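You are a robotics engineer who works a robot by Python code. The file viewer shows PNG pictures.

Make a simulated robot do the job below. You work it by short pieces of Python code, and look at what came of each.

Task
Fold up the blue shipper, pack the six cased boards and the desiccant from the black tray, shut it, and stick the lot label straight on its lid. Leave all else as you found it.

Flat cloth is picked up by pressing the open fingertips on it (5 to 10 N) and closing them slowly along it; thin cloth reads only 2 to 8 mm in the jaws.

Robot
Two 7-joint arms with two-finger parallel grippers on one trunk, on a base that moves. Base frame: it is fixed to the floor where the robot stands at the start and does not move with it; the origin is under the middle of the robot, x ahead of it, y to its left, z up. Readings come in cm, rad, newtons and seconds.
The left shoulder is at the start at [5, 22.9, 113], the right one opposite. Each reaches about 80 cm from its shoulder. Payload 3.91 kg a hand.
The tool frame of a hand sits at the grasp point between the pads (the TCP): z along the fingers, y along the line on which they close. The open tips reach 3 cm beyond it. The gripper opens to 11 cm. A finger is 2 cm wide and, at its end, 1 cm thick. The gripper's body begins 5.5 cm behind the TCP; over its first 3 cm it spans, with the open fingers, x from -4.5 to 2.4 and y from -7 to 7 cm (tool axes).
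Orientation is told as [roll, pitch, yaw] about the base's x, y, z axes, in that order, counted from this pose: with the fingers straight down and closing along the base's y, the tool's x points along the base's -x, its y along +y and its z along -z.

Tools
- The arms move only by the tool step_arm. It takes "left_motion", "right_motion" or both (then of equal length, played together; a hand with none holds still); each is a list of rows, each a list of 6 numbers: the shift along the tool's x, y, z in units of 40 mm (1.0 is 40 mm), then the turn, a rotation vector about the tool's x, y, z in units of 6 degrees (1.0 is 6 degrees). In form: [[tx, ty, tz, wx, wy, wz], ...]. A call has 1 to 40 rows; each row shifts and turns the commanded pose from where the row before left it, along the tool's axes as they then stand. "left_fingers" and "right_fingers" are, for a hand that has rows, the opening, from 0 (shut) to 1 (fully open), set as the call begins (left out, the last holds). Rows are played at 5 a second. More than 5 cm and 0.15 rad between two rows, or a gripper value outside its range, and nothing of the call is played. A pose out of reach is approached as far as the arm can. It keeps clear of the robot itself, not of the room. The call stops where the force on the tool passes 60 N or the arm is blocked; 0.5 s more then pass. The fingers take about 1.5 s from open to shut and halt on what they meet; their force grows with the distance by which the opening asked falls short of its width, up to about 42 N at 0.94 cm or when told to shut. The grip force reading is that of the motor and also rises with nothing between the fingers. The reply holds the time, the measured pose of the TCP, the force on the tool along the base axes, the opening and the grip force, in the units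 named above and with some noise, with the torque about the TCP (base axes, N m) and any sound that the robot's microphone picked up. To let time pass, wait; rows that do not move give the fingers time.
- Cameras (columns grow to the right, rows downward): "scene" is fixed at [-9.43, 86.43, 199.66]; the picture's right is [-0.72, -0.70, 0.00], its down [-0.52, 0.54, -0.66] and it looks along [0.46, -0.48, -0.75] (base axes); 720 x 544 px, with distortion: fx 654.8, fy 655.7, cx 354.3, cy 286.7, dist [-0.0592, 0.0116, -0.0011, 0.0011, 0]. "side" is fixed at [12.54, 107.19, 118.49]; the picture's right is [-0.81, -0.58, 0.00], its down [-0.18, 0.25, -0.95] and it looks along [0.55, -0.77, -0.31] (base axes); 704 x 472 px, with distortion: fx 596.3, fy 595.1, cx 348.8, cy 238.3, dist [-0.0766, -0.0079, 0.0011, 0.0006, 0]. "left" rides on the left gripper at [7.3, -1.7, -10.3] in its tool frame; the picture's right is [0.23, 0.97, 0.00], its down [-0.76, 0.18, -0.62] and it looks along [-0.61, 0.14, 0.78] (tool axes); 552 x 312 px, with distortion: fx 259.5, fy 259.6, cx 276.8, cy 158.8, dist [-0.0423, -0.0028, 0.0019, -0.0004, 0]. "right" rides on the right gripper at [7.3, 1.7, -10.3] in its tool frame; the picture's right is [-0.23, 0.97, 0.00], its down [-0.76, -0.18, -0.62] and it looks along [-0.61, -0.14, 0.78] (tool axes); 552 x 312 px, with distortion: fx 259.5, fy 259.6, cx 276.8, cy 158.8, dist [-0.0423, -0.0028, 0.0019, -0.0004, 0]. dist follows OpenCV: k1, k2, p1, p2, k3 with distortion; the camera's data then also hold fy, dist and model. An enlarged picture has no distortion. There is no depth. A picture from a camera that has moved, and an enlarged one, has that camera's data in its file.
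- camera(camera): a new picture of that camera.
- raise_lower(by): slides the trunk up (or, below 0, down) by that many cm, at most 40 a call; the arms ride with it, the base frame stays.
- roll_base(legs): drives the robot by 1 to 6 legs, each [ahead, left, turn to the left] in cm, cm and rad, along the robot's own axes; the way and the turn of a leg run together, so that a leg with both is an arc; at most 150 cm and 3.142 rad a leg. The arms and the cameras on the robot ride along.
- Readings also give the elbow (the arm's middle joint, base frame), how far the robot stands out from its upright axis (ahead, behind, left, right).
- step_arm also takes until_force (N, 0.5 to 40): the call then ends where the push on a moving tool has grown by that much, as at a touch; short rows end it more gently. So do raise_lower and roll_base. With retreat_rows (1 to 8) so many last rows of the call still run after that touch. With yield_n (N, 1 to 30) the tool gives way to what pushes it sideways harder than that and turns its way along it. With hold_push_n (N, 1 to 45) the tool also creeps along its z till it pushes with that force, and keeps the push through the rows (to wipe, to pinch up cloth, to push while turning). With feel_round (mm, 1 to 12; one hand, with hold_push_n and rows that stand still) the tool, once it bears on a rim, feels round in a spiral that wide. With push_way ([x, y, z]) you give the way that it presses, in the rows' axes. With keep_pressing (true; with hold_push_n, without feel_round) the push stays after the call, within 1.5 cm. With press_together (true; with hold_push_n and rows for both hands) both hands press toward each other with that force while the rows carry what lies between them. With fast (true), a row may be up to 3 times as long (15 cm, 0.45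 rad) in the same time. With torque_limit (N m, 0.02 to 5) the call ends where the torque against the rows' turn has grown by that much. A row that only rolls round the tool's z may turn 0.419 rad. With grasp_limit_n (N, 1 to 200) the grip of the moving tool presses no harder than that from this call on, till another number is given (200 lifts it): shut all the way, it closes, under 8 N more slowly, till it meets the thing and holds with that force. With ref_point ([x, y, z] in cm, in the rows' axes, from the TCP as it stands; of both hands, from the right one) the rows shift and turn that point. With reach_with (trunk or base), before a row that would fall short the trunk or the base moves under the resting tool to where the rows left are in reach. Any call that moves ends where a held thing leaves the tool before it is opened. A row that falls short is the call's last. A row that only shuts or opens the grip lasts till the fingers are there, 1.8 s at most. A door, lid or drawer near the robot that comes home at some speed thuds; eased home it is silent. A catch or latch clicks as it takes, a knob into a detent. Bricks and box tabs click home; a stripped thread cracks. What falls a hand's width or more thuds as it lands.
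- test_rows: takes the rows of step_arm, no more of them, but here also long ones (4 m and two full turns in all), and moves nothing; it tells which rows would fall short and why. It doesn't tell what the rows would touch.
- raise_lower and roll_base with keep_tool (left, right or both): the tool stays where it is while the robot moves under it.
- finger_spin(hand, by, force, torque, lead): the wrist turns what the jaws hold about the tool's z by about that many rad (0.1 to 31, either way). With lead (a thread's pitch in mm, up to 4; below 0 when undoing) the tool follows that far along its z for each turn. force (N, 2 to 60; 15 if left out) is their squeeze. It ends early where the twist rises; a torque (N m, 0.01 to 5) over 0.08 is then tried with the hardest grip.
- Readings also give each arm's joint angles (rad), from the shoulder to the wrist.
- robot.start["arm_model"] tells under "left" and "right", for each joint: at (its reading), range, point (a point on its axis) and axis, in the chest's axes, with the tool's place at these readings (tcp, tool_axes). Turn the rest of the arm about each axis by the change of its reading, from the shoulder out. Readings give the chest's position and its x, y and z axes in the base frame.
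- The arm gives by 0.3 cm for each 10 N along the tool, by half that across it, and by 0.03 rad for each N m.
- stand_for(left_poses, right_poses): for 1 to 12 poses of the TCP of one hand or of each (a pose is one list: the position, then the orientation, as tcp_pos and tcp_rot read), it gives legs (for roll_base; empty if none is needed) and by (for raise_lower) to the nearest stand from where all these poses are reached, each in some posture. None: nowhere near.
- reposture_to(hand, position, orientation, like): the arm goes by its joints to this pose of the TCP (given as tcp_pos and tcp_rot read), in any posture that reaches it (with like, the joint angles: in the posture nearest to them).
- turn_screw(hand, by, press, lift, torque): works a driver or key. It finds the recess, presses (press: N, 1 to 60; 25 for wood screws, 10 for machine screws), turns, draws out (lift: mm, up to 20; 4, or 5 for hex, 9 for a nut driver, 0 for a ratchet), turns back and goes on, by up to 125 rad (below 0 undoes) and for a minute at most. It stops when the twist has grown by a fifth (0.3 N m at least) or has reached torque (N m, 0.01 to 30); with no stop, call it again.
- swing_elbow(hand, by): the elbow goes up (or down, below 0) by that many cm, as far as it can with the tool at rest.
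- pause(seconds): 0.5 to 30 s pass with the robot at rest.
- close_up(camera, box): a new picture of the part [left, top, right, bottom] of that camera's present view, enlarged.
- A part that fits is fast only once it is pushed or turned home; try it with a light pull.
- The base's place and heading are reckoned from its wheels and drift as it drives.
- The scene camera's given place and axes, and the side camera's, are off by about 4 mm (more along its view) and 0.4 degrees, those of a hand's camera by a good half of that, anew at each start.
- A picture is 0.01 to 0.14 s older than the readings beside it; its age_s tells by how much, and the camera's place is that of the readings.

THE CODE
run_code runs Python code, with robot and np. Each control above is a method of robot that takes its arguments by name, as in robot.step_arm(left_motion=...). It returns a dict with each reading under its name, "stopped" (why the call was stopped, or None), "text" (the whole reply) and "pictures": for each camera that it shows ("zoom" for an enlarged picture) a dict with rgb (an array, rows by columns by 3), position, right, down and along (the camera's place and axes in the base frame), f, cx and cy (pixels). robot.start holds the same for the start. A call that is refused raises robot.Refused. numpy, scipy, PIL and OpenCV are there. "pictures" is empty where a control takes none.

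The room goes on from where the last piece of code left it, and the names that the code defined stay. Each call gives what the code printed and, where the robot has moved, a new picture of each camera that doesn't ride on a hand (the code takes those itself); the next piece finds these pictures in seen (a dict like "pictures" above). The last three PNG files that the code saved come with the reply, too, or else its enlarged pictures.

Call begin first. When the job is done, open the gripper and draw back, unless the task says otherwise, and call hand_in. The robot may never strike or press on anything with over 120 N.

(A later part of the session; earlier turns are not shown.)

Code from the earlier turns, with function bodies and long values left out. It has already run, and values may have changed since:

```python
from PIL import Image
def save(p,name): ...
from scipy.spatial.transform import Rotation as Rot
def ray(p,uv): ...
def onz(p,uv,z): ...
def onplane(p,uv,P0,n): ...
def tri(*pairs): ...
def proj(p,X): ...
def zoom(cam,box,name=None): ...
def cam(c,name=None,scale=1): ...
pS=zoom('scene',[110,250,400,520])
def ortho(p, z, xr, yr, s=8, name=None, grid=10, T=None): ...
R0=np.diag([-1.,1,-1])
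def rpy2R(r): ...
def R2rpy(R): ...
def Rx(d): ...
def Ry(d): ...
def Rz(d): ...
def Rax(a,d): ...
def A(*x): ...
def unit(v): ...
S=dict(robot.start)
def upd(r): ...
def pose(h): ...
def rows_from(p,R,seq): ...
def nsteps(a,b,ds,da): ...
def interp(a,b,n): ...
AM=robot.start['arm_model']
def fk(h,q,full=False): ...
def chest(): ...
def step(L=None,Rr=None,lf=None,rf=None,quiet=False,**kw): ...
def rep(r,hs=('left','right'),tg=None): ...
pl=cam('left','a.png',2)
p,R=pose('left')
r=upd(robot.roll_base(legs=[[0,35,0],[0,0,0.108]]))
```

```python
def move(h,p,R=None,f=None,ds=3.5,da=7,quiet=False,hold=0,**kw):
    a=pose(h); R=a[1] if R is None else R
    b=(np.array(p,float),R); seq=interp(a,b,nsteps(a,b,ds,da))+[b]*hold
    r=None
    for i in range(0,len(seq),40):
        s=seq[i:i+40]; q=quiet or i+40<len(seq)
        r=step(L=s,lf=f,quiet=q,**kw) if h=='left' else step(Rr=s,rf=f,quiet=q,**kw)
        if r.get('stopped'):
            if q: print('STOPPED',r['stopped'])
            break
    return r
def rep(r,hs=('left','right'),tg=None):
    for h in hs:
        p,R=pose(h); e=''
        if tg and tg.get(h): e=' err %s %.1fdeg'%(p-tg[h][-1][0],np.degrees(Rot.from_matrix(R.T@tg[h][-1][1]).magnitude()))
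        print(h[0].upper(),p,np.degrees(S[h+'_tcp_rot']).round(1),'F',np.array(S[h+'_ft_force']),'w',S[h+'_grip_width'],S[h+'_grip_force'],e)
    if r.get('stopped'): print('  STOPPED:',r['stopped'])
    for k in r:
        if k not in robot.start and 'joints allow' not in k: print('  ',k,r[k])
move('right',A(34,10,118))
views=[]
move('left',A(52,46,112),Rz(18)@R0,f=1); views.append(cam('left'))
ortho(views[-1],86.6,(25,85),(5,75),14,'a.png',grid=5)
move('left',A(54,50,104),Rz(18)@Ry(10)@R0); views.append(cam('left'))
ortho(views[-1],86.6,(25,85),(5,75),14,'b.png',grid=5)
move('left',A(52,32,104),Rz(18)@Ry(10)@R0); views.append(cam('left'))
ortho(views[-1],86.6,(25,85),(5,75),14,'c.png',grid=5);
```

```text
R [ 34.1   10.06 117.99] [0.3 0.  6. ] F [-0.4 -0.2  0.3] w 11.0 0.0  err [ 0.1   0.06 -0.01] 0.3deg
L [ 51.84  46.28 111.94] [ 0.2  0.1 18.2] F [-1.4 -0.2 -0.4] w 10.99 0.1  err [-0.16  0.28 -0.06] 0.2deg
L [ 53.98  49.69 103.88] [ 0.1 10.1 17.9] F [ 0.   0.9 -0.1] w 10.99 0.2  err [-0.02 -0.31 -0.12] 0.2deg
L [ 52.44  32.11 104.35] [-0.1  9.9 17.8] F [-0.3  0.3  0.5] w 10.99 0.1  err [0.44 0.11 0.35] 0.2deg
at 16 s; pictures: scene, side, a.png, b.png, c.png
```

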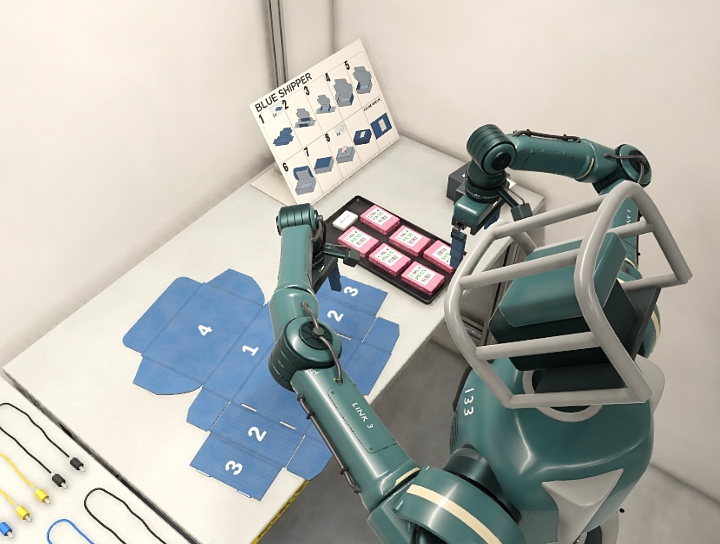

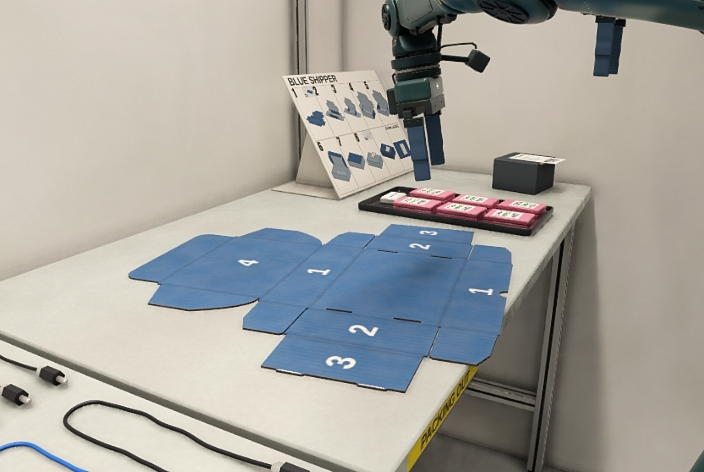

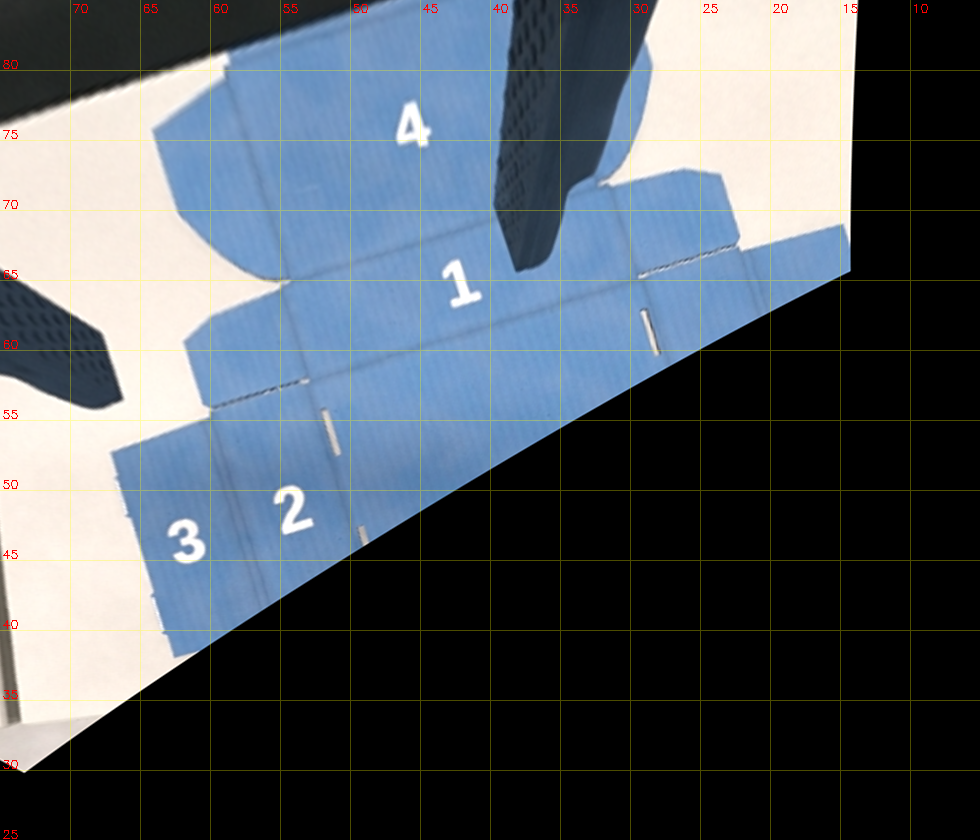

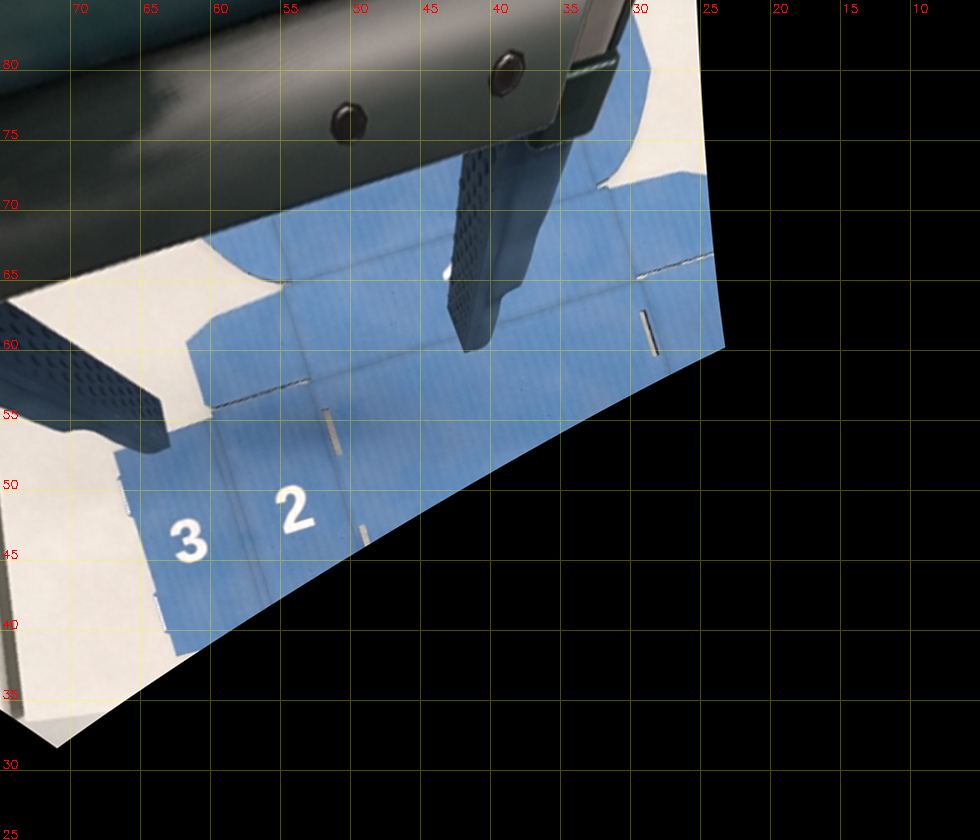

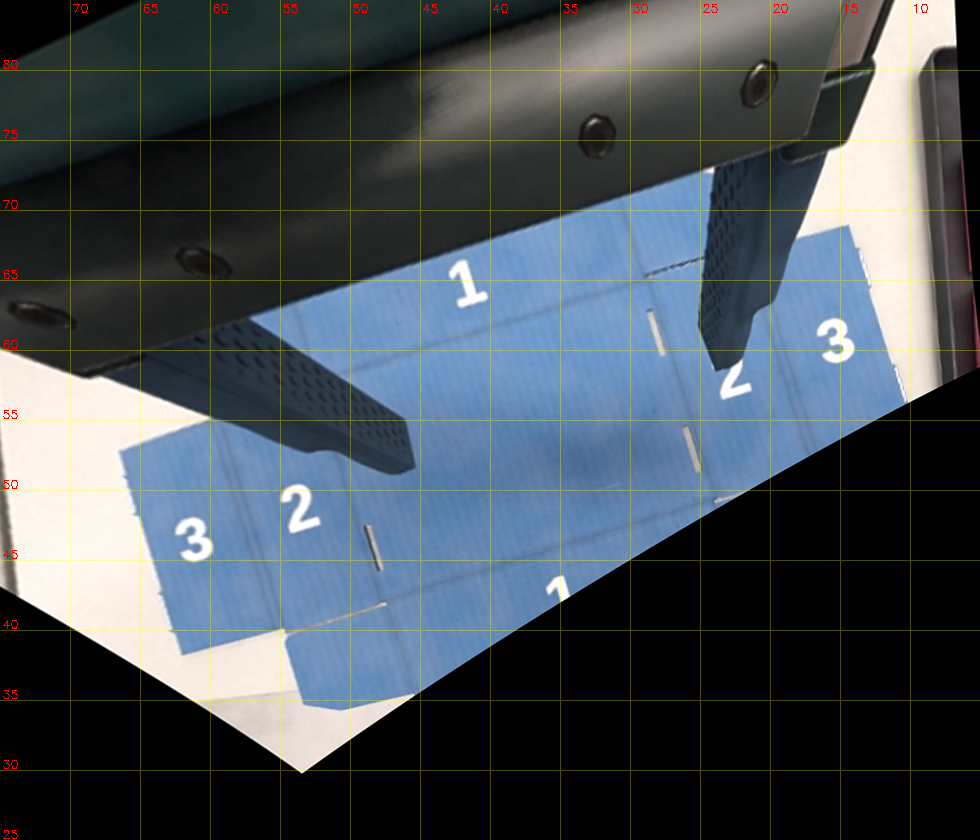

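```python
def zero(h,n=1,**kw):
    r=upd(robot.step_arm(**{h+'_motion':[[0]*6]*n},**kw)); return r
for i in range(3): rep(zero('left',2),['left'])
rep(upd(robot.pause(seconds=1)))
for i in range(2):
    r=upd(robot.step_arm(left_motion=[[0,1,0,0,0,0]]*3)); rep(r,['left']); rep(upd(robot.pause(seconds=0.5)),['left'])
    r=upd(robot.step_arm(left_motion=[[0,-1,0,0,0,0]]*3)); rep(r,['left']); rep(upd(robot.pause(seconds=0.5)),['left'])
print(S['t'],S['chest position'])
for h in ['left','right']:
    c,C=chest(); p,T=fk(h,S[h+'_joint angles']); print(c+C@p-pose(h)[0],np.degrees(Rot.from_matrix((C@T).T@pose(h)[1]).magnitude()))
```

```text
L [ 52.45  32.11 104.33] [-0.2  9.9 17.8] F [ 0.7 -0.1  0.5] w 10.99 0.0 
   left_mean force [-0.3, 0.01, 0.03]
   right_mean force [0.06, 0.18, -0.24]
L [ 52.45  32.12 104.33] [-0.2  9.9 17.8] F [-0.1  0.7  0. ] w 10.99 0.0 
   left_mean force [0.03, -0.06, -0.21]
   right_mean force [0.44, -0.13, 0.25]
L [ 52.45  32.12 104.34] [-0.2  9.9 17.8] F [-0.1 -0.3 -0.6] w 10.99 0.0 
   left_mean force [-0.28, 0.12, -0.05]
   right_mean force [-0.14, 0.02, 0.13]
L [ 52.45  32.11 104.33] [-0.2  9.9 17.8] F [-0.6 -0.1  0.2] w 10.99 0.0 
R [ 34.08  10.06 118.  ] [-0.1  0.   5.9] F [-0.6  0.2 -0.2] w 11.0 0.0 
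   left_mean force [0.01, 0.05, -0.12]
   right_mean force [-0.06, 0.01, -0.04]
L [ 48.39  43.49 104.09] [-0.4  9.8 17.9] F [ 0.2 -0.3 -0.2] w 10.99 0.0 
L [ 48.5   43.6  103.95] [-0.3  9.9 17.8] F [0.3 0.1 0.6] w 10.99 0.2 
   left_mean force [0.38, 0.16, -0.06]
   right_mean force [0.14, 0.07, -0.29]
L [ 51.65  31.83 104.08] [-0.2 10.  17.8] F [-0.6  0.   0.1] w 10.99 0.0 
L [ 51.66  31.94 104.2 ] [-0.3  9.9 17.8] F [ 0.6 -0.1  0.2] w 10.99 0.1 
   left_mean force [-0.34, -0.09, 0.1]
   right_mean force [-0.05, -0.47, 0.04]
L [ 48.04  43.52 104.03] [-0.5  9.9 17.7] F [ 0.1  0.5 -0.9] w 10.99 0.1 
L [ 48.04  43.51 104.  ] [-0.2  9.9 17.8] F [ 0.1 -0.7 -0.2] w 10.99 0.2 
   left_mean force [-0.01, -0.06, -0.17]
   right_mean force [-0.12, 0.33, -0.04]
L [ 51.99  32.11 104.27] [-0.1 10.2 17.8] F [1.3 0.  0. ] w 10.99 0.0 
L [ 51.96  32.14 104.32] [-0.2  9.9 17.7] F [-0.1  0.4  0.5] w 10.99 0.0 
   left_mean force [-0.09, -0.33, 0.03]
   right_mean force [-0.08, 0.13, -0.09]
24.6 [0.16, 35.88, 121.05]
[ 0.06 -0.   -0.14] 0.1384370975925446
[0.01 0.09 0.01] 0.08806496039477774
at 25 s; pictures: scene, side
```

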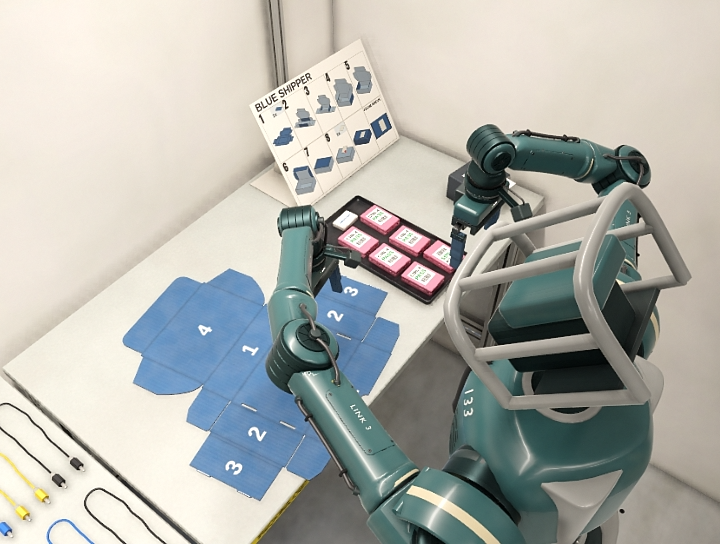

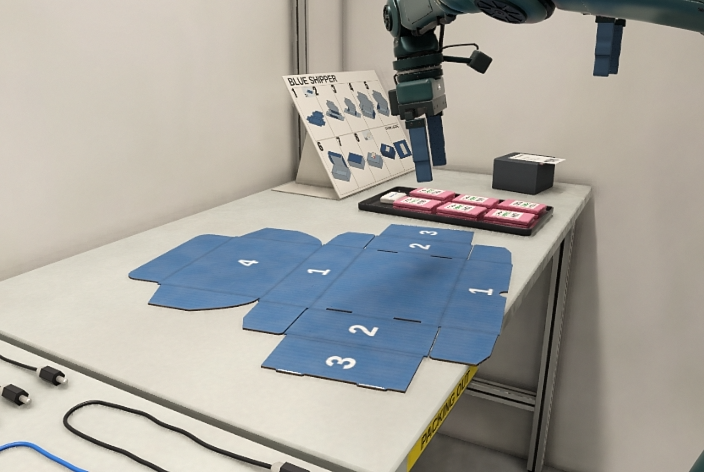

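```python
def touch(h,d,dist,F=3,ds=0.25,quiet=False,**kw):
    p,R=pose(h); n=int(np.ceil(dist/ds)); seq=interp((p,R),(p+unit(d)*dist,R),n)
    return step(L=seq,until_force=F,quiet=quiet,**kw) if h=='left' else step(Rr=seq,until_force=F,quiet=quiet,**kw)
def wait(s=0.5,hs=('left','right'),quiet=False):
    r=upd(robot.pause(seconds=s))
    if not quiet:
        for h in hs: print(' ',h[0].upper(),pose(h)[0],np.degrees(S[h+'_tcp_rot']).round(1),'meanF',r[h+'_mean force'],'w',S[h+'_grip_width'])
    return r
move('left',A(50,42,92),Rz(18)@R0,f=0)
touch('left',(0,0,-1),4,F=3,ds=0.15); wait(0.6,['left'])
p=pose('left')[0]; zoom('side',list(proj(seen['side'],p)[0]+[-90,-100])+list(proj(seen['side'],p)[0]+[90,40]),'a.png')
pc=cam('left','b.png',2)
move('left',p+A(0,0,3)); move('left',A(47,71,92))
touch('left',(0,0,-1),4,F=3,ds=0.15); wait(0.6,['left'])
p=pose('left')[0]; zoom('side',list(proj(seen['side'],p)[0]+[-120,-150])+list(proj(seen['side'],p)[0]+[120,60]),'c.png')
move('left',p+A(0,0,3));
```

```text
L [50.2  41.94 91.51] [-0.3  0.2 18.3] F [-0.1 -0.3  0. ] w 0.09 0.0  err [ 0.2  -0.06 -0.49] 0.5deg
L [50.08 41.94 89.22] [-0.2  0.2 18.3] F [-1.   0.9  0.2] w 0.0 32.9  err [-0.12  0.    1.71] 0.1deg
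  STOPPED: stopped in row 18 (left hand): the force on the tool changed by as much as was asked; the commanded pose now lies on the row's line, as far along as the tool got
   stopped in row 18 (left hand) the force on the tool changed by as much as was asked; the commanded pose now lies on the row's line, as far along as the tool got
  L [50.08 41.93 89.22] [-0.2  0.2 18.3] meanF [0.16, -0.01, 0.55] w 0.0
L [50.2  41.65 92.27] [-0.2  0.2 18.3] F [-0.1 -0.7  0.4] w 0.0 32.3  err [ 0.12 -0.28  0.05] 0.0deg
L [47.03 71.45 92.35] [-0.2  0.3 18.3] F [-0.2  0.2  0.3] w 0.0 32.5  err [0.03 0.45 0.35] 0.1deg
L [46.93 71.3  89.02] [-0.2  0.3 18.3] F [-0.3 -0.2 -0.1] w 0.0 32.4  err [-0.1  -0.15  0.67] 0.0deg
  STOPPED: stopped in row 24 (left hand): the force on the tool changed by as much as was asked; the commanded pose now lies on the row's line, as far along as the tool got
   stopped in row 24 (left hand) the force on the tool changed by as much as was asked; the commanded pose now lies on the row's line, as far along as the tool got
  L [46.94 71.36 89.  ] [-0.2  0.3 18.3] meanF [0.06, 0.19, 0.07] w 0.0
L [47.   71.26 92.03] [-0.2  0.2 18.3] F [1.1 0.8 0.1] w 0.0 32.3  err [ 0.06 -0.1   0.03] 0.1deg
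at 40 s; pictures: scene, side, a.png, b.png, c.png
```

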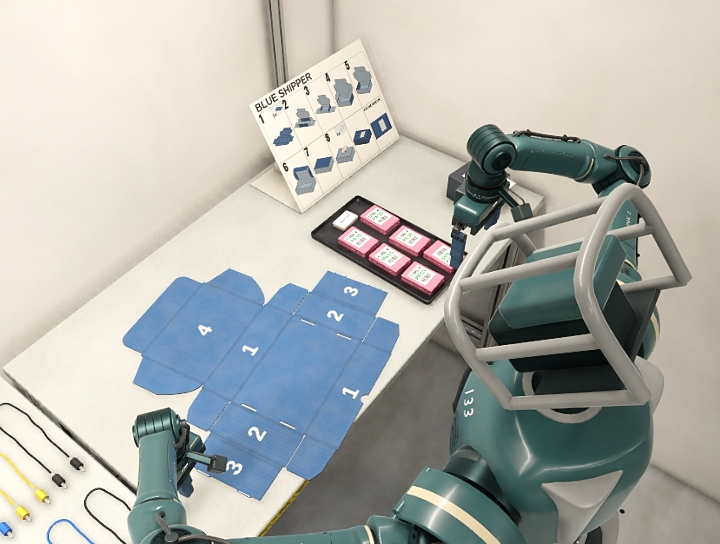

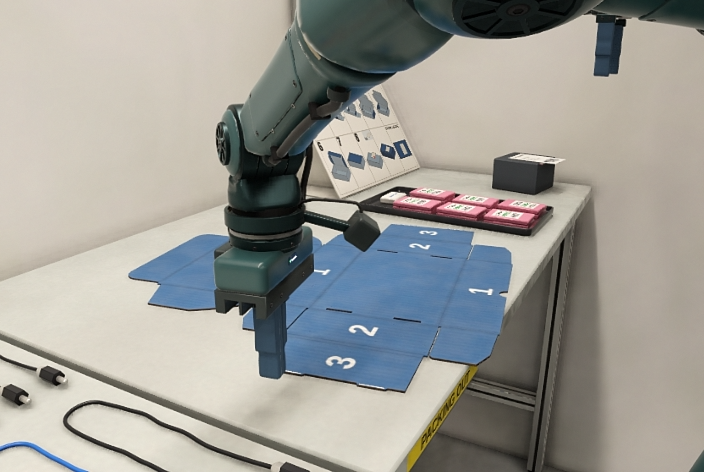

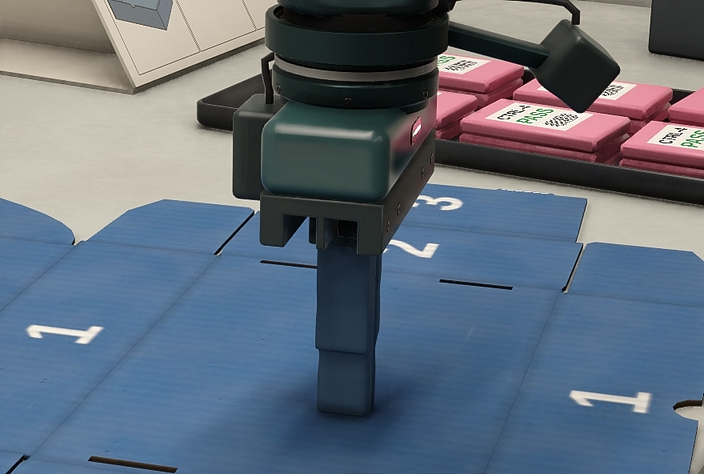

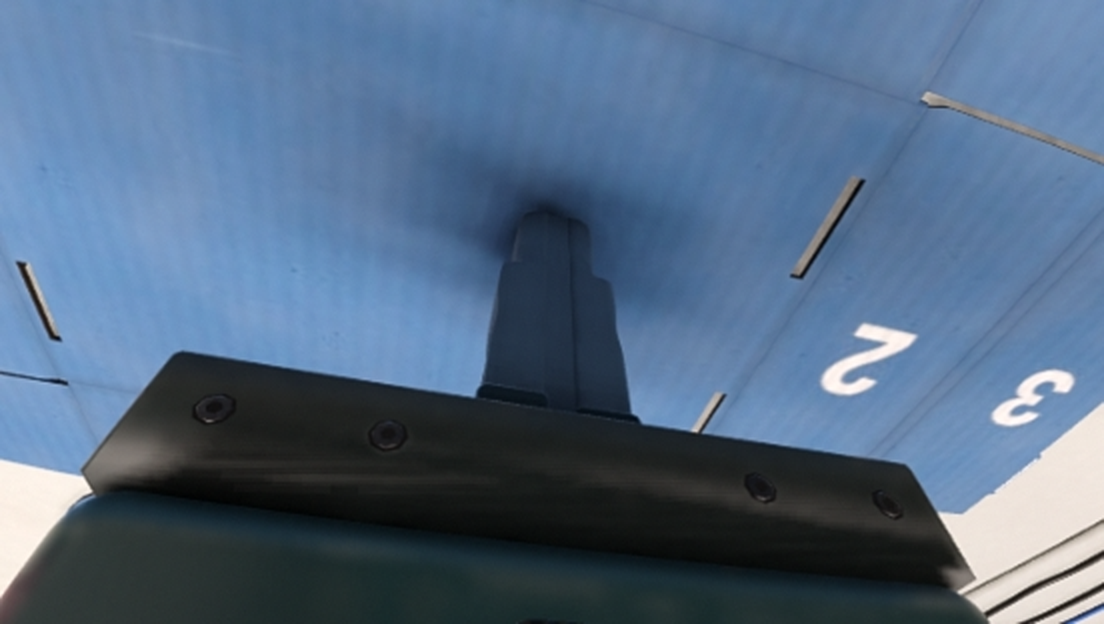

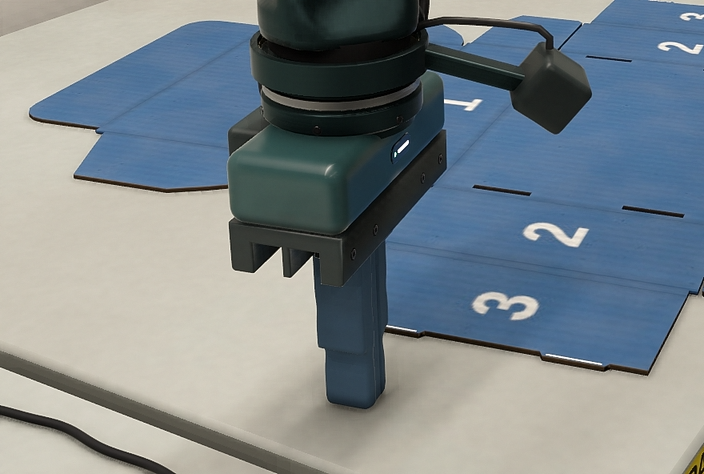

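```python
def rep(r,hs=('left','right'),tg=None):
    for h in hs:
        p,R=pose(h); e=''
        if tg and tg.get(h): e=' err %s %.1fdeg'%(p-tg[h][-1][0],np.degrees(Rot.from_matrix(R.T@tg[h][-1][1]).magnitude()))
        print(h[0].upper(),p,np.degrees(S[h+'_tcp_rot']).round(1),'F',np.array(S[h+'_ft_force']),'w',S[h+'_grip_width'],S[h+'_grip_force'],e)
    if r.get('stopped'): print('  STOPPED:',r['stopped'][:150])
    for k in r:
        if k not in robot.start and 'joints allow' not in k and 'mean force' not in k and not k.startswith('stopped'): print('  ',k,r[k])
touch('left',(0,0,-1),4,F=3,ds=0.15); 
for i in range(3):
    upd(robot.step_arm(left_motion=[[0,0,0.025,0,0,0],[0]*6])); wait(0.6,['left'])
move('left',pose('left')[0]+A(0,0,15),f=1)
cal=[]
def grab(h):
    wait(0.6,quiet=True); p=cam(h); p['hand']=h; p['tcp']=pose(h); cal.append(p)
for P,yaw,pit in [((42,55,108),18,10),((42,42,110),18,10),((46,34,104),-10,15),((44,46,100),45,5),((45,50,106),-25,10),((52,48,106),18,0),((40,40,97),10,0)]:
    move('left',A(*P),Rz(yaw)@Ry(pit)@R0,quiet=True); grab('left')
move('left',A(25,70,112),Rz(6)@R0)
for P,yaw,pit in [((42,25,108),18,10),((42,38,110),18,10),((44,36,102),45,10),((44,30,102),-15,5),((50,36,106),18,0),((40,36,97),10,0)]:
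    move('right',A(*P),Rz(yaw)@Ry(pit)@R0,quiet=True); grab('right')
move('right',A(34,5,118),Rz(6)@R0)
cS=zoom('scene',[110,240,420,520],'a.png'); cD=zoom('side',[110,190,540,420],'b.png')
```

```text
L [46.96 71.26 89.16] [-0.2  0.3 18.3] F [-0.5  0.2  0.1] w 0.0 32.6  err [-0.04  0.    1.13] 0.1deg
  STOPPED: stopped in row 22 (left hand): the force on the tool changed by as much as was asked; the commanded pose now lies on the row's line, as far along as t
  L [46.96 71.26 89.15] [-0.2  0.2 18.3] meanF [-0.41, 0.27, 2.41] w 0.0
  L [46.96 71.26 89.15] [-0.2  0.2 18.3] meanF [0.06, 0.11, 2.3] w 0.0
  L [46.96 71.26 89.15] [-0.1 -0.1 18.3] meanF [-0.72, 0.58, 6.82] w 0.0
L [ 47.02  71.39 103.74] [ 0.1 -0.1 18.3] F [ 0.2 -1.1  0.1] w 10.46 1.6  err [ 0.06  0.13 -0.41] 0.1deg
L [ 25.08  70.32 112.13] [-0.4  0.   6. ] F [ 0.5  0.7 -0.7] w 10.99 0.0  err [0.08 0.32 0.13] 0.4deg
R [ 34.07   5.05 118.2 ] [0.1 0.1 6. ] F [0.2 0.4 0.3] w 11.0 0.2  err [0.07 0.05 0.2 ] 0.1deg
at 84 s; pictures: scene, side, a.png, b.png
```

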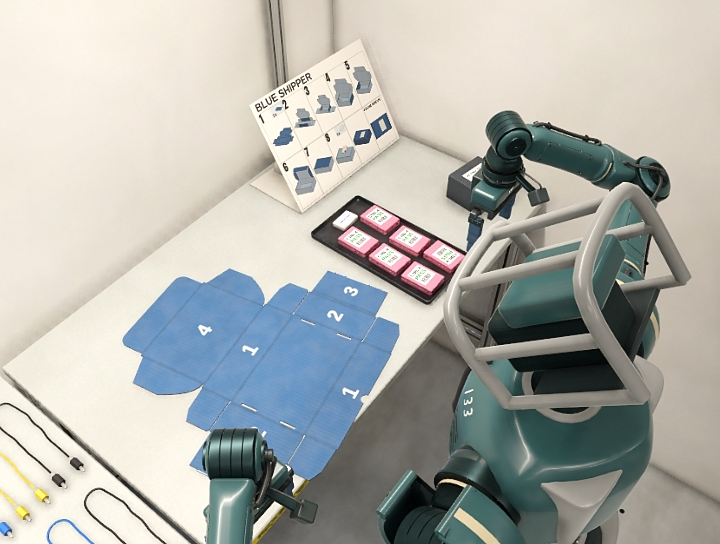

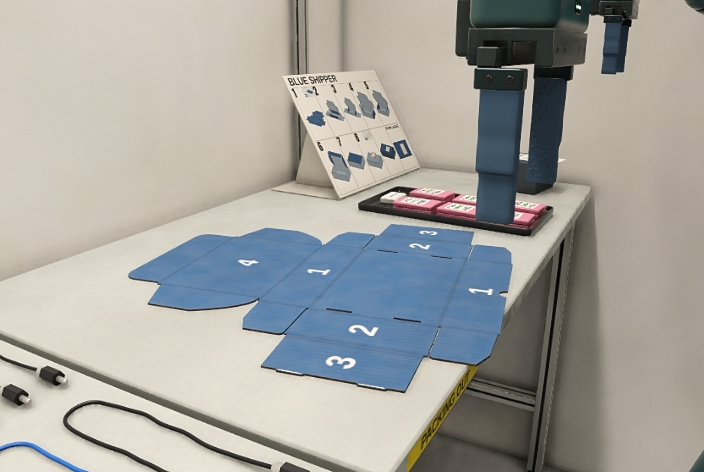

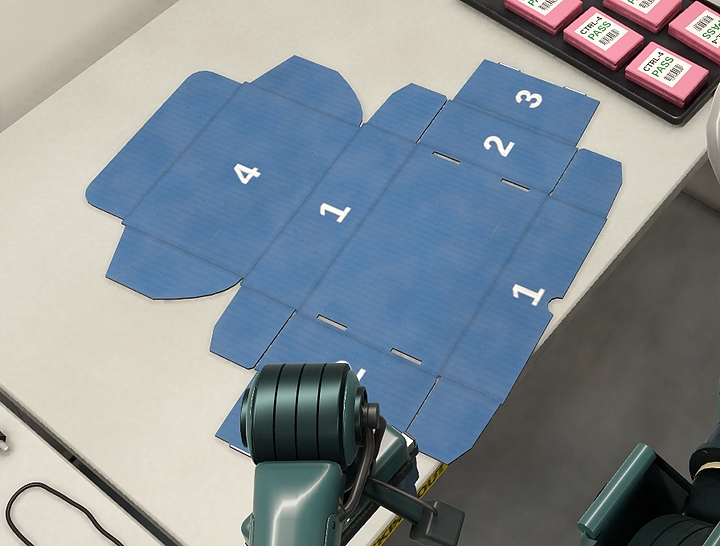

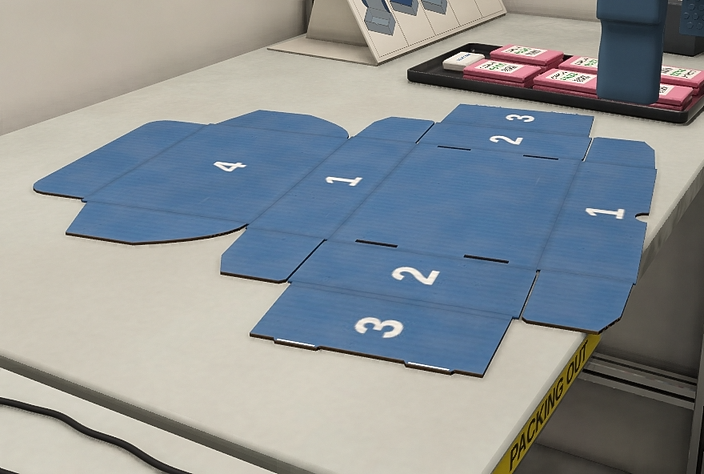

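```python
from scipy.optimize import least_squares
from scipy import ndimage as ndi
ZT=86.1; ZB=86.4
dig={'4':(75.6,45.7),'1b':(64.7,42.0),'1f':(41.8,35.0),'2L':(48.5,53.9),'3L':(46.3,61.4),'2R':(58.3,23.0),'3R':(60.5,15.3)}
def digits(p):
    out={}
    for k,(x,y) in dig.items():
        s=15; im=ortho(p,ZB,(x-3.6,x+3.6),(y-3.4,y+3.4),s,grid=0).astype(float)
        r=im[...,0]; b=im[...,2]
        blue=(b>r*1.25)&(b>90)
        if blue.mean()<0.6: continue
        bg=np.median(r[blue]); hi=np.percentile(r,98)
        if hi<bg+50: continue
        m=r>(bg+hi)/2
        lab,n=ndi.label(m); best=None
        for i in range(1,n+1):
            mm=lab==i; a=mm.sum()/s/s
            if 1.5<a<7 and not(mm[0].any() or mm[-1].any() or mm[:,0].any() or mm[:,-1].any()):
                ring=ndi.binary_dilation(mm,iterations=8)&~ndi.binary_dilation(mm,iterations=4)
                if (blue[ring]&(r[ring]>bg*0.72)).mean()>0.97: best=mm
        if best is None: continue
        cy,cx=ndi.center_of_mass(best)
        X=A(x+3.6-cy/s,y+3.4-cx/s,ZB); out[k]=(proj(p,X)[0],X[:2],best.sum()/s/s)
    return out
obs=[]
for p in cal: obs.append((p['hand'],p,digits(p)))
for nm,p in [('scene',cS),('scene',pS),('side',cD)]: obs.append((nm,p,digits(p)))
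for nm,p,d in obs: print(nm,{k:tuple(np.round(v[1],1).tolist()) for k,v in d.items()})
def corr(p,c):
    q=dict(p); M=np.stack([p['right'],p['down'],p['along']],1)
    q['position']=np.array(p['position'])+M@c[:3]; M2=M@Rot.from_rotvec(np.radians(c[3:])).as_matrix()
    q['right'],q['down'],q['along']=M2.T; return q
names=['left','right','scene','side']; keys=list(dig)
def res(x):
    r=[]; C=dict(zip(names,x[:24].reshape(4,6))); D=dict(zip(keys,x[24:38].reshape(7,2))); z=x[38]; od=x[39:42]
    for nm,p,d in obs:
        q=corr(p,C[nm])
        if nm in('scene','side'): q=odo(q,od)
        for k,v in d.items(): r+=list((onz(q,v[0],z)[:2]-D[k])/(0.12 if nm in('left','right') else 0.06))
    for nm in names:
        s=(0.25,0.25) if nm in('left','right') else (0.4,0.4)
        r+=list(C[nm][:3]/s[0])+list(C[nm][3:]/s[1])
    r+=[(z-ZB)/0.1]+list(od/[1,1,0.7])
    return np.array(r)
def odo(q,od):
    q=dict(q); M=Rz(od[2]); c=A(0,36,0)
    q['position']=M@(q['position']-c)+c+A(od[0],od[1],0)
    for k in('right','down','along'): q[k]=M@q[k]
    return q
x0=np.r_[np.zeros(24),np.array([dig[k] for k in keys]).ravel(),ZB,0,0,0]
sol=least_squares(res,x0,loss='soft_l1'); x=sol.x
CC=dict(zip(names,x[:24].reshape(4,6))); DG=dict(zip(keys,x[24:38].reshape(7,2))); OD=x[39:42].copy()
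print(CC,DG,x[38],OD); print(np.sqrt(np.mean(res(x)**2)),np.sqrt(np.mean(res(x0)**2)))
for nm,p,d in obs:
    q=corr(p,CC[nm]); q=odo(q,OD) if nm in('scene','side') else q
    print(nm,[tuple(np.round(onz(q,v[0],x[38])[:2]-DG[k],2).tolist()) for k,v in d.items()])
```

```text
left {'2L': (48.7, 54.1), '3L': (46.5, 61.6)}
left {'1f': (41.9, 34.8), '2L': (48.5, 53.9), '2R': (58.2, 22.9), '3R': (60.7, 15.2)}
left {'1f': (42.1, 34.6), '2L': (48.7, 53.6), '3L': (46.4, 61.1)}
left {'2L': (48.5, 54.1), '3L': (46.2, 61.6)}
left {'1f': (41.9, 34.7), '2L': (48.5, 53.8), '3L': (46.2, 61.3)}
left {'4': (76.0, 45.6), '2L': (48.6, 54.2), '3L': (46.3, 61.7)}
left {'1f': (42.0, 34.8)}
right {'1f': (41.5, 34.6), '2R': (58.1, 22.5), '3R': (60.6, 14.6)}
right {'1f': (41.7, 34.6)}
right {'1f': (41.7, 34.6), '2R': (58.3, 22.4), '3R': (60.9, 14.6)}
right {'2R': (58.1, 22.5)}
right {'1b': (64.7, 42.0), '2L': (48.3, 54.1), '3L': (45.9, 61.7), '2R': (58.2, 22.5), '3R': (60.8, 14.7)}
right {'1f': (41.5, 34.5)}
scene {'4': (75.3, 46.4), '1b': (63.9, 42.9), '1f': (41.1, 35.5), '2R': (57.6, 23.6), '3R': (60.1, 15.9)}
scene {'4': (75.3, 46.4), '1b': (63.9, 42.9), '1f': (41.1, 35.5), '2L': (47.6, 54.9), '3L': (45.3, 62.4), '2R': (57.6, 23.6), '3R': (60.1, 15.9)}
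side {'4': (76.1, 45.7), '1b': (64.7, 42.3), '1f': (41.8, 35.2), '2L': (48.4, 54.3), '3L': (46.1, 61.9), '2R': (58.2, 23.1)}
{'left': array([ 0.1 , -0.16, -0.58, -0.02,  0.08, -0.19]), 'right': array([ 0.06, -0.08,  0.18, -0.08,  0.05, -0.01]), 'scene': array([-0.06, -0.22,  0.04,  0.23,  0.09,  0.15]), 'side': array([ 0.1 , -0.04, -0.2 ,  0.01,  0.01, -0.17])} {'4': array([76.05, 45.46]), '1b': array([64.6 , 41.95]), '1f': array([41.64, 34.68]), '2L': array([48.26, 54.06]), '3L': array([45.95, 61.66]), '2R': array([58.17, 22.61]), '3R': array([60.7 , 14.86])} 86.37898171766209 [-0.07 -0.03 -0.09]
0.5012093325463803 5.509777278102577
left [(0.22, -0.05), (0.22, -0.02)]
left [(-0.02, -0.02), (-0.05, -0.04), (-0.01, -0.0), (0.0, 0.02)]
left [(0.07, -0.02), (0.08, -0.03), (0.06, -0.02)]
left [(-0.02, -0.06), (-0.02, -0.05)]
left [(-0.03, -0.03), (-0.0, -0.02), (-0.03, -0.03)]
left [(-0.05, 0.08), (-0.11, 0.1), (-0.11, 0.11)]
left [(0.02, 0.04)]
right [(-0.15, -0.03), (-0.13, -0.05), (-0.11, -0.06)]
right [(0.05, 0.03)]
right [(0.0, 0.04), (0.05, 0.0), (0.08, -0.02)]
right [(-0.07, 0.03)]
right [(0.07, 0.07), (0.04, 0.08), (0.05, 0.04), (0.05, 0.05), (0.06, -0.0)]
right [(-0.16, -0.07)]
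scene [(0.01, -0.01), (0.0, -0.01), (0.01, -0.0), (0.01, -0.0), (-0.0, 0.0)]
scene [(0.0, -0.0), (-0.01, -0.0), (0.0, 0.0), (-0.01, 0.01), (-0.02, 0.0), (0.01, 0.0), (-0.01, 0.01)]
side [(0.0, -0.0), (-0.01, -0.0), (0.02, 0.01), (-0.0, 0.0), (0.0, -0.0), (-0.0, -0.0)]
at 84 s; pictures: none, as the robot has not moved
```

```python
def fix(p,nm):
    q=corr(p,CC[nm]); 
    return odo(q,OD) if nm in('scene','side') else q
def zoom(c,box,name=None):
    r=robot.close_up(camera=c,box=[int(x) for x in box]); p=r['pictures']['zoom']
    if name: save(p,name)
    return fix(p,c)
def cam(c,name=None,scale=1,rot=False):
    r=robot.camera(camera=c); p=r['pictures'][c]
    if name:
        im=Image.fromarray(np.asarray(p['rgb']).astype(np.uint8))
        if scale!=1: im=im.resize((int(im.width*scale),int(im.height*scale)),Image.LANCZOS)
        if rot: im=im.rotate(180)
        im.save(name)
    return fix(p,c)
d=DG['3L']-DG['3R']; ang=np.degrees(np.arctan2(-d[0],d[1])); ctr=(DG['3L']+DG['3R'])/2; print(ang,ctr,(DG['2L']+DG['2R'])/2)
def frame(c,a): 
    M=Rz(a); c=A(c[0],c[1],0)
    return lambda P: np.asarray(P,float)@M.T+c
B0=frame(ctr,ang)
ortho(fix(pS,'scene'),ZB,(-18,42),(-32,32),18,'a.png',grid=2,T=B0)
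ortho(fix(cS,'scene'),ZB,(-18,42),(-32,32),18,'b.png',grid=2,T=B0)
ortho(cam('scene'),ZT,(25,110),(-45,85),9,'c.png',grid=5);
```

```text
17.49211448859909 [53.33 38.26] [53.21 38.34]
at 84 s; pictures: a.png, b.png, c.png
```

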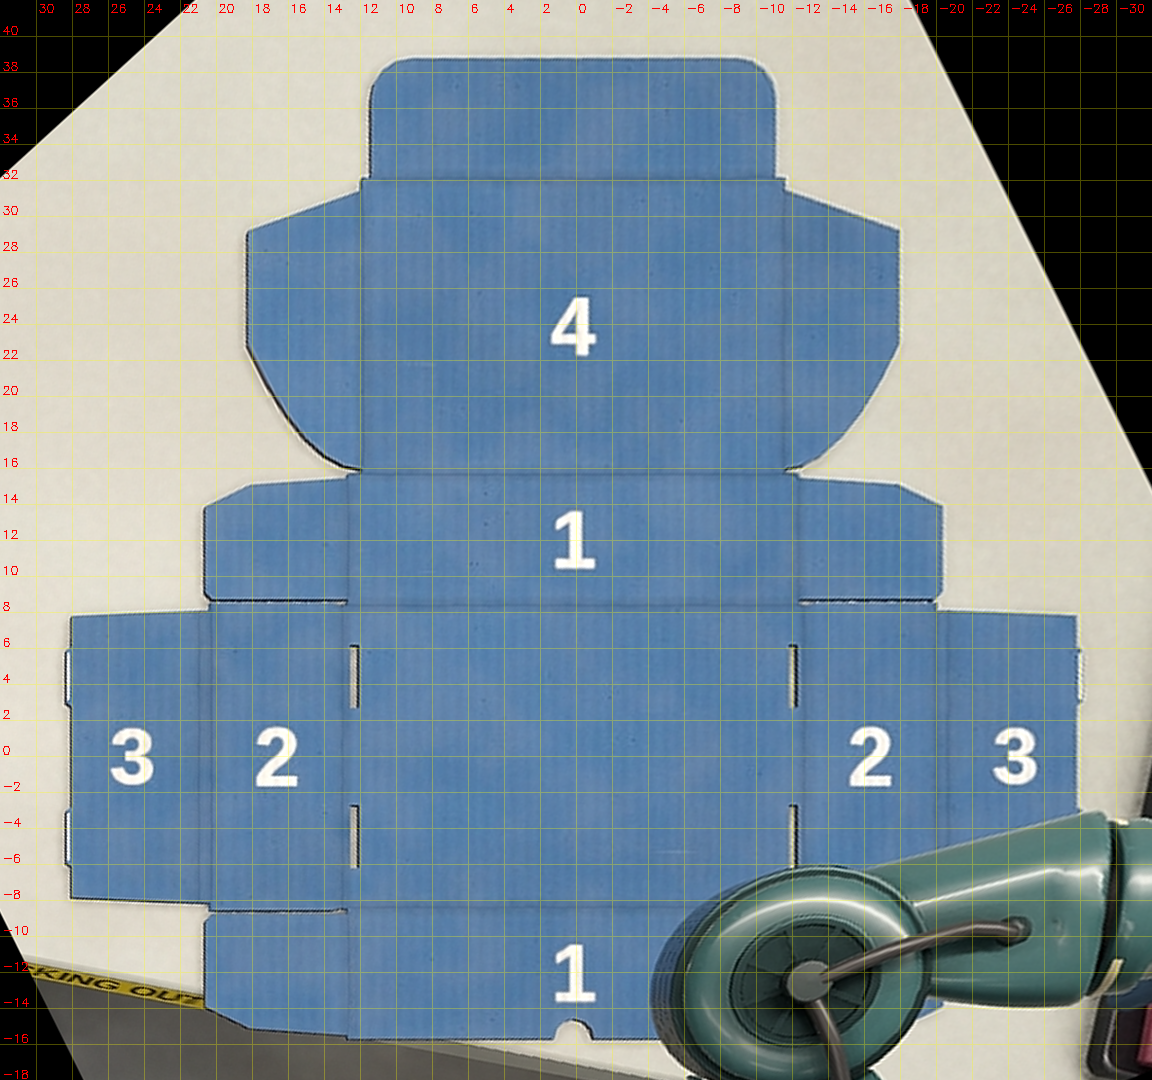

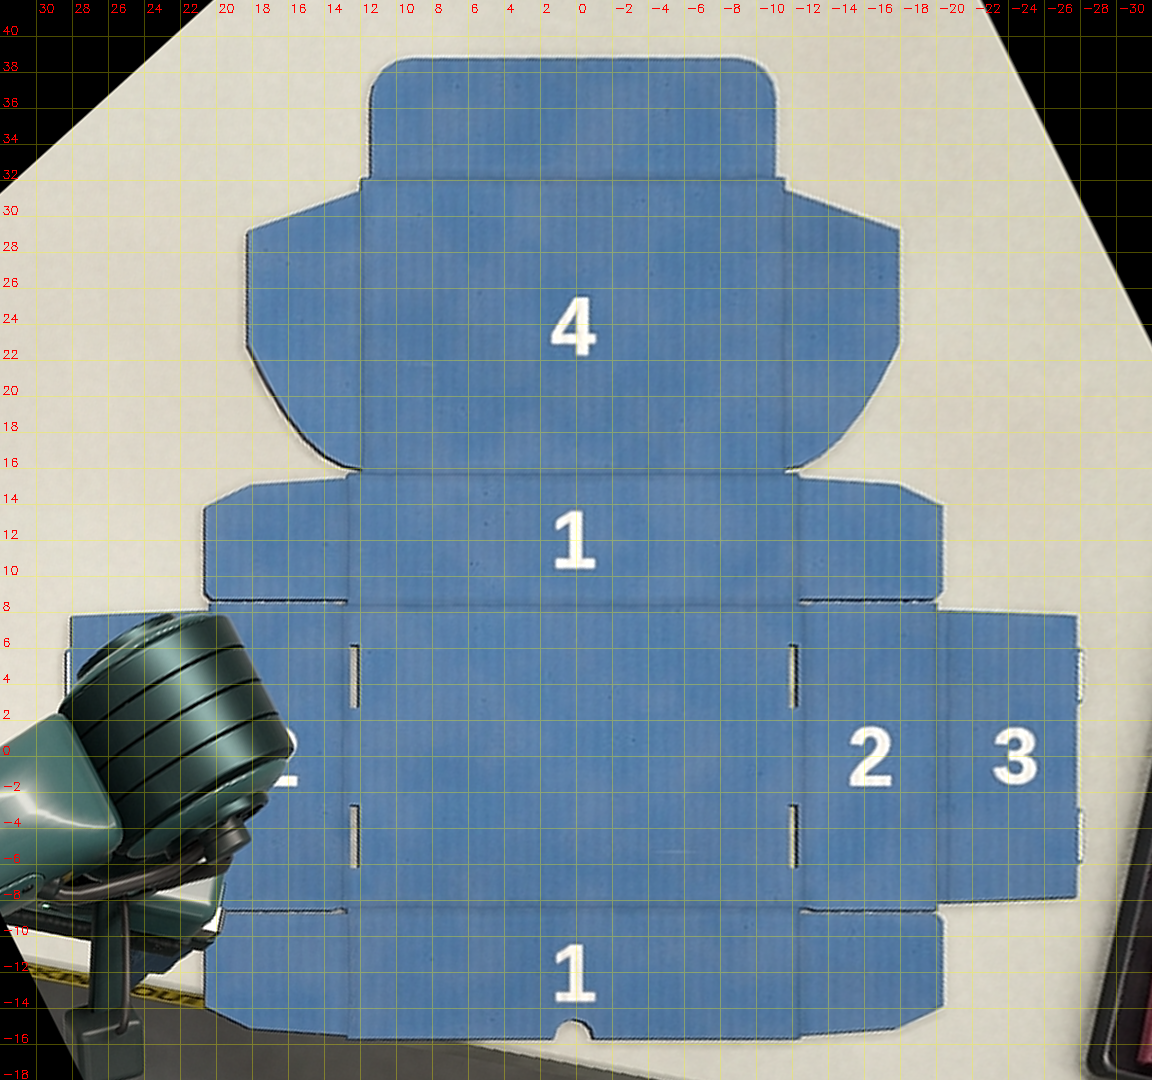

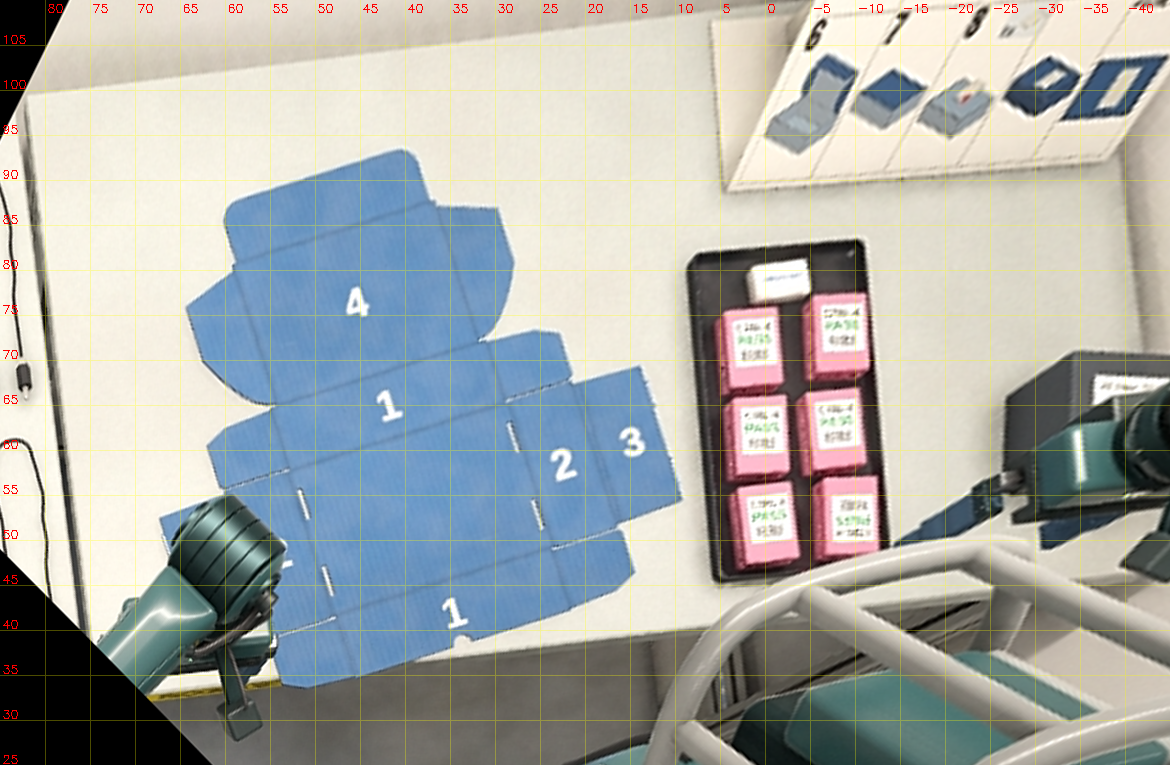

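```python
TH=6.9; TO=A(36.6,38.5,ZT); MT=Rz(TH)
def T(u,v=None,z=None):
    P=np.asarray(u,float) if v is None else A(u,v,z)
    return P@MT.T+TO
def Ti(P): return (np.asarray(P,float)-TO)@MT
def TR(R): return MT@R
def ori(zd,xd):
    z=unit(zd); x=np.array(xd,float); x=unit(x-z*(x@z)); return MT@np.stack([x,np.cross(z,x),z],1)
def top(p,z=0.3,ur=(-20,55),vr=(-40,40),s=12,name='a.png',grid=5): return ortho(p,z,ur,vr,s,name,grid,T=T)
def tip(h): p,R=pose(h); return Ti(p+3*R[:,2])
def rep(r,hs=('left','right'),tg=None):
    for h in hs:
        p,R=pose(h); e=''
        if tg and tg.get(h): e=' err %s %.1fdeg'%((p-tg[h][-1][0])@MT,np.degrees(Rot.from_matrix(R.T@tg[h][-1][1]).magnitude()))
        print(h[0].upper(),'tip',tip(h),'z',R[:,2]@MT,'F',(np.array(S[h+'_ft_force'])@MT).round(1),'w',S[h+'_grip_width'],S[h+'_grip_force'],e)
    if r.get('stopped'): print('  STOPPED:',r['stopped'][:150])
    for k in r:
        if k not in robot.start and 'joints allow' not in k and 'mean force' not in k and not k.startswith('stopped'): print('  ',k,r[k])
def wait(s=0.5,hs=('left','right'),quiet=False):
    r=upd(robot.pause(seconds=s))
    if not quiet:
        for h in hs: print(' ',h[0].upper(),'tip',tip(h),'meanF',np.array(r[h+'_mean force'])@MT,'M',np.array(S[h+'_moment'])@MT,'w',S[h+'_grip_width'])
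    return r
def TP(t,R): return (T(t)-3*R[:,2],R)     # pose from the tip's place in the table frame
def mt(h,t,R=None,**kw):
    R=pose(h)[1] if R is None else R
    return move(h,*TP(np.array(t,float),R),**kw)
c0=Ti(B0(A(0,0.14,ZT))); print('base centre',c0,ang-TH)
Rb=Rz(ang)@R0
mt('left',c0+A(0,0,12),Rb,f=1); mt('left',c0+A(0,0,1.5),Rb)
touch('left',(0,0,-1),2,F=3,ds=0.15)
a=pose('left'); b=(T(5.5,2,0)+A(0,0,a[0][2]-ZT),TR(R0))
r=step(L=[a]*4+interp(a,b,24),hold_push_n=8)
wait(0.5,['left'])
mt('left',tip('left')+A(0,0,6))
top(cam('scene'));
```

```text
base centre [16.55 -2.11 -0.  ] 10.592114488599089
L tip [16.55 -2.51 12.01] z [-0. -0. -1.] F [-0.1 -0.4 -0.7] w 10.99 0.0  err [ 0.   -0.38  0.01] 0.4deg
L tip [16.59 -1.87  1.63] z [ 0.  0. -1.] F [-0.5 -0.3 -0.2] w 10.99 0.0  err [0.04 0.24 0.13] 0.5deg
L tip [16.51 -1.97  0.14] z [ 0.  0. -1.] F [0.3 0.7 1. ] w 10.99 0.0  err [-0.08 -0.1   0.51] 0.3deg
  STOPPED: stopped in row 12 (left hand): the force on the tool changed by as much as was asked; the commanded pose now lies on the row's line, as far along as t
L tip [5.61 2.04 0.22] z [ 0. -0. -1.] F [ 3.  -0.2  8.7] w 10.99 0.0  err [0.11 0.04 0.08] 0.2deg
  L tip [5.61 2.04 0.21] meanF [ 2.15 -1.17  7.81] M [-0.17 -0.04  0.1 ] w 10.99
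L tip [5.73 1.89 5.85] z [-0.    0.01 -1.  ] F [ 0.4 -0.   0. ] w 10.99 0.0  err [ 0.12 -0.17 -0.36] 0.4deg
at 98 s; pictures: scene, side, a.png
```

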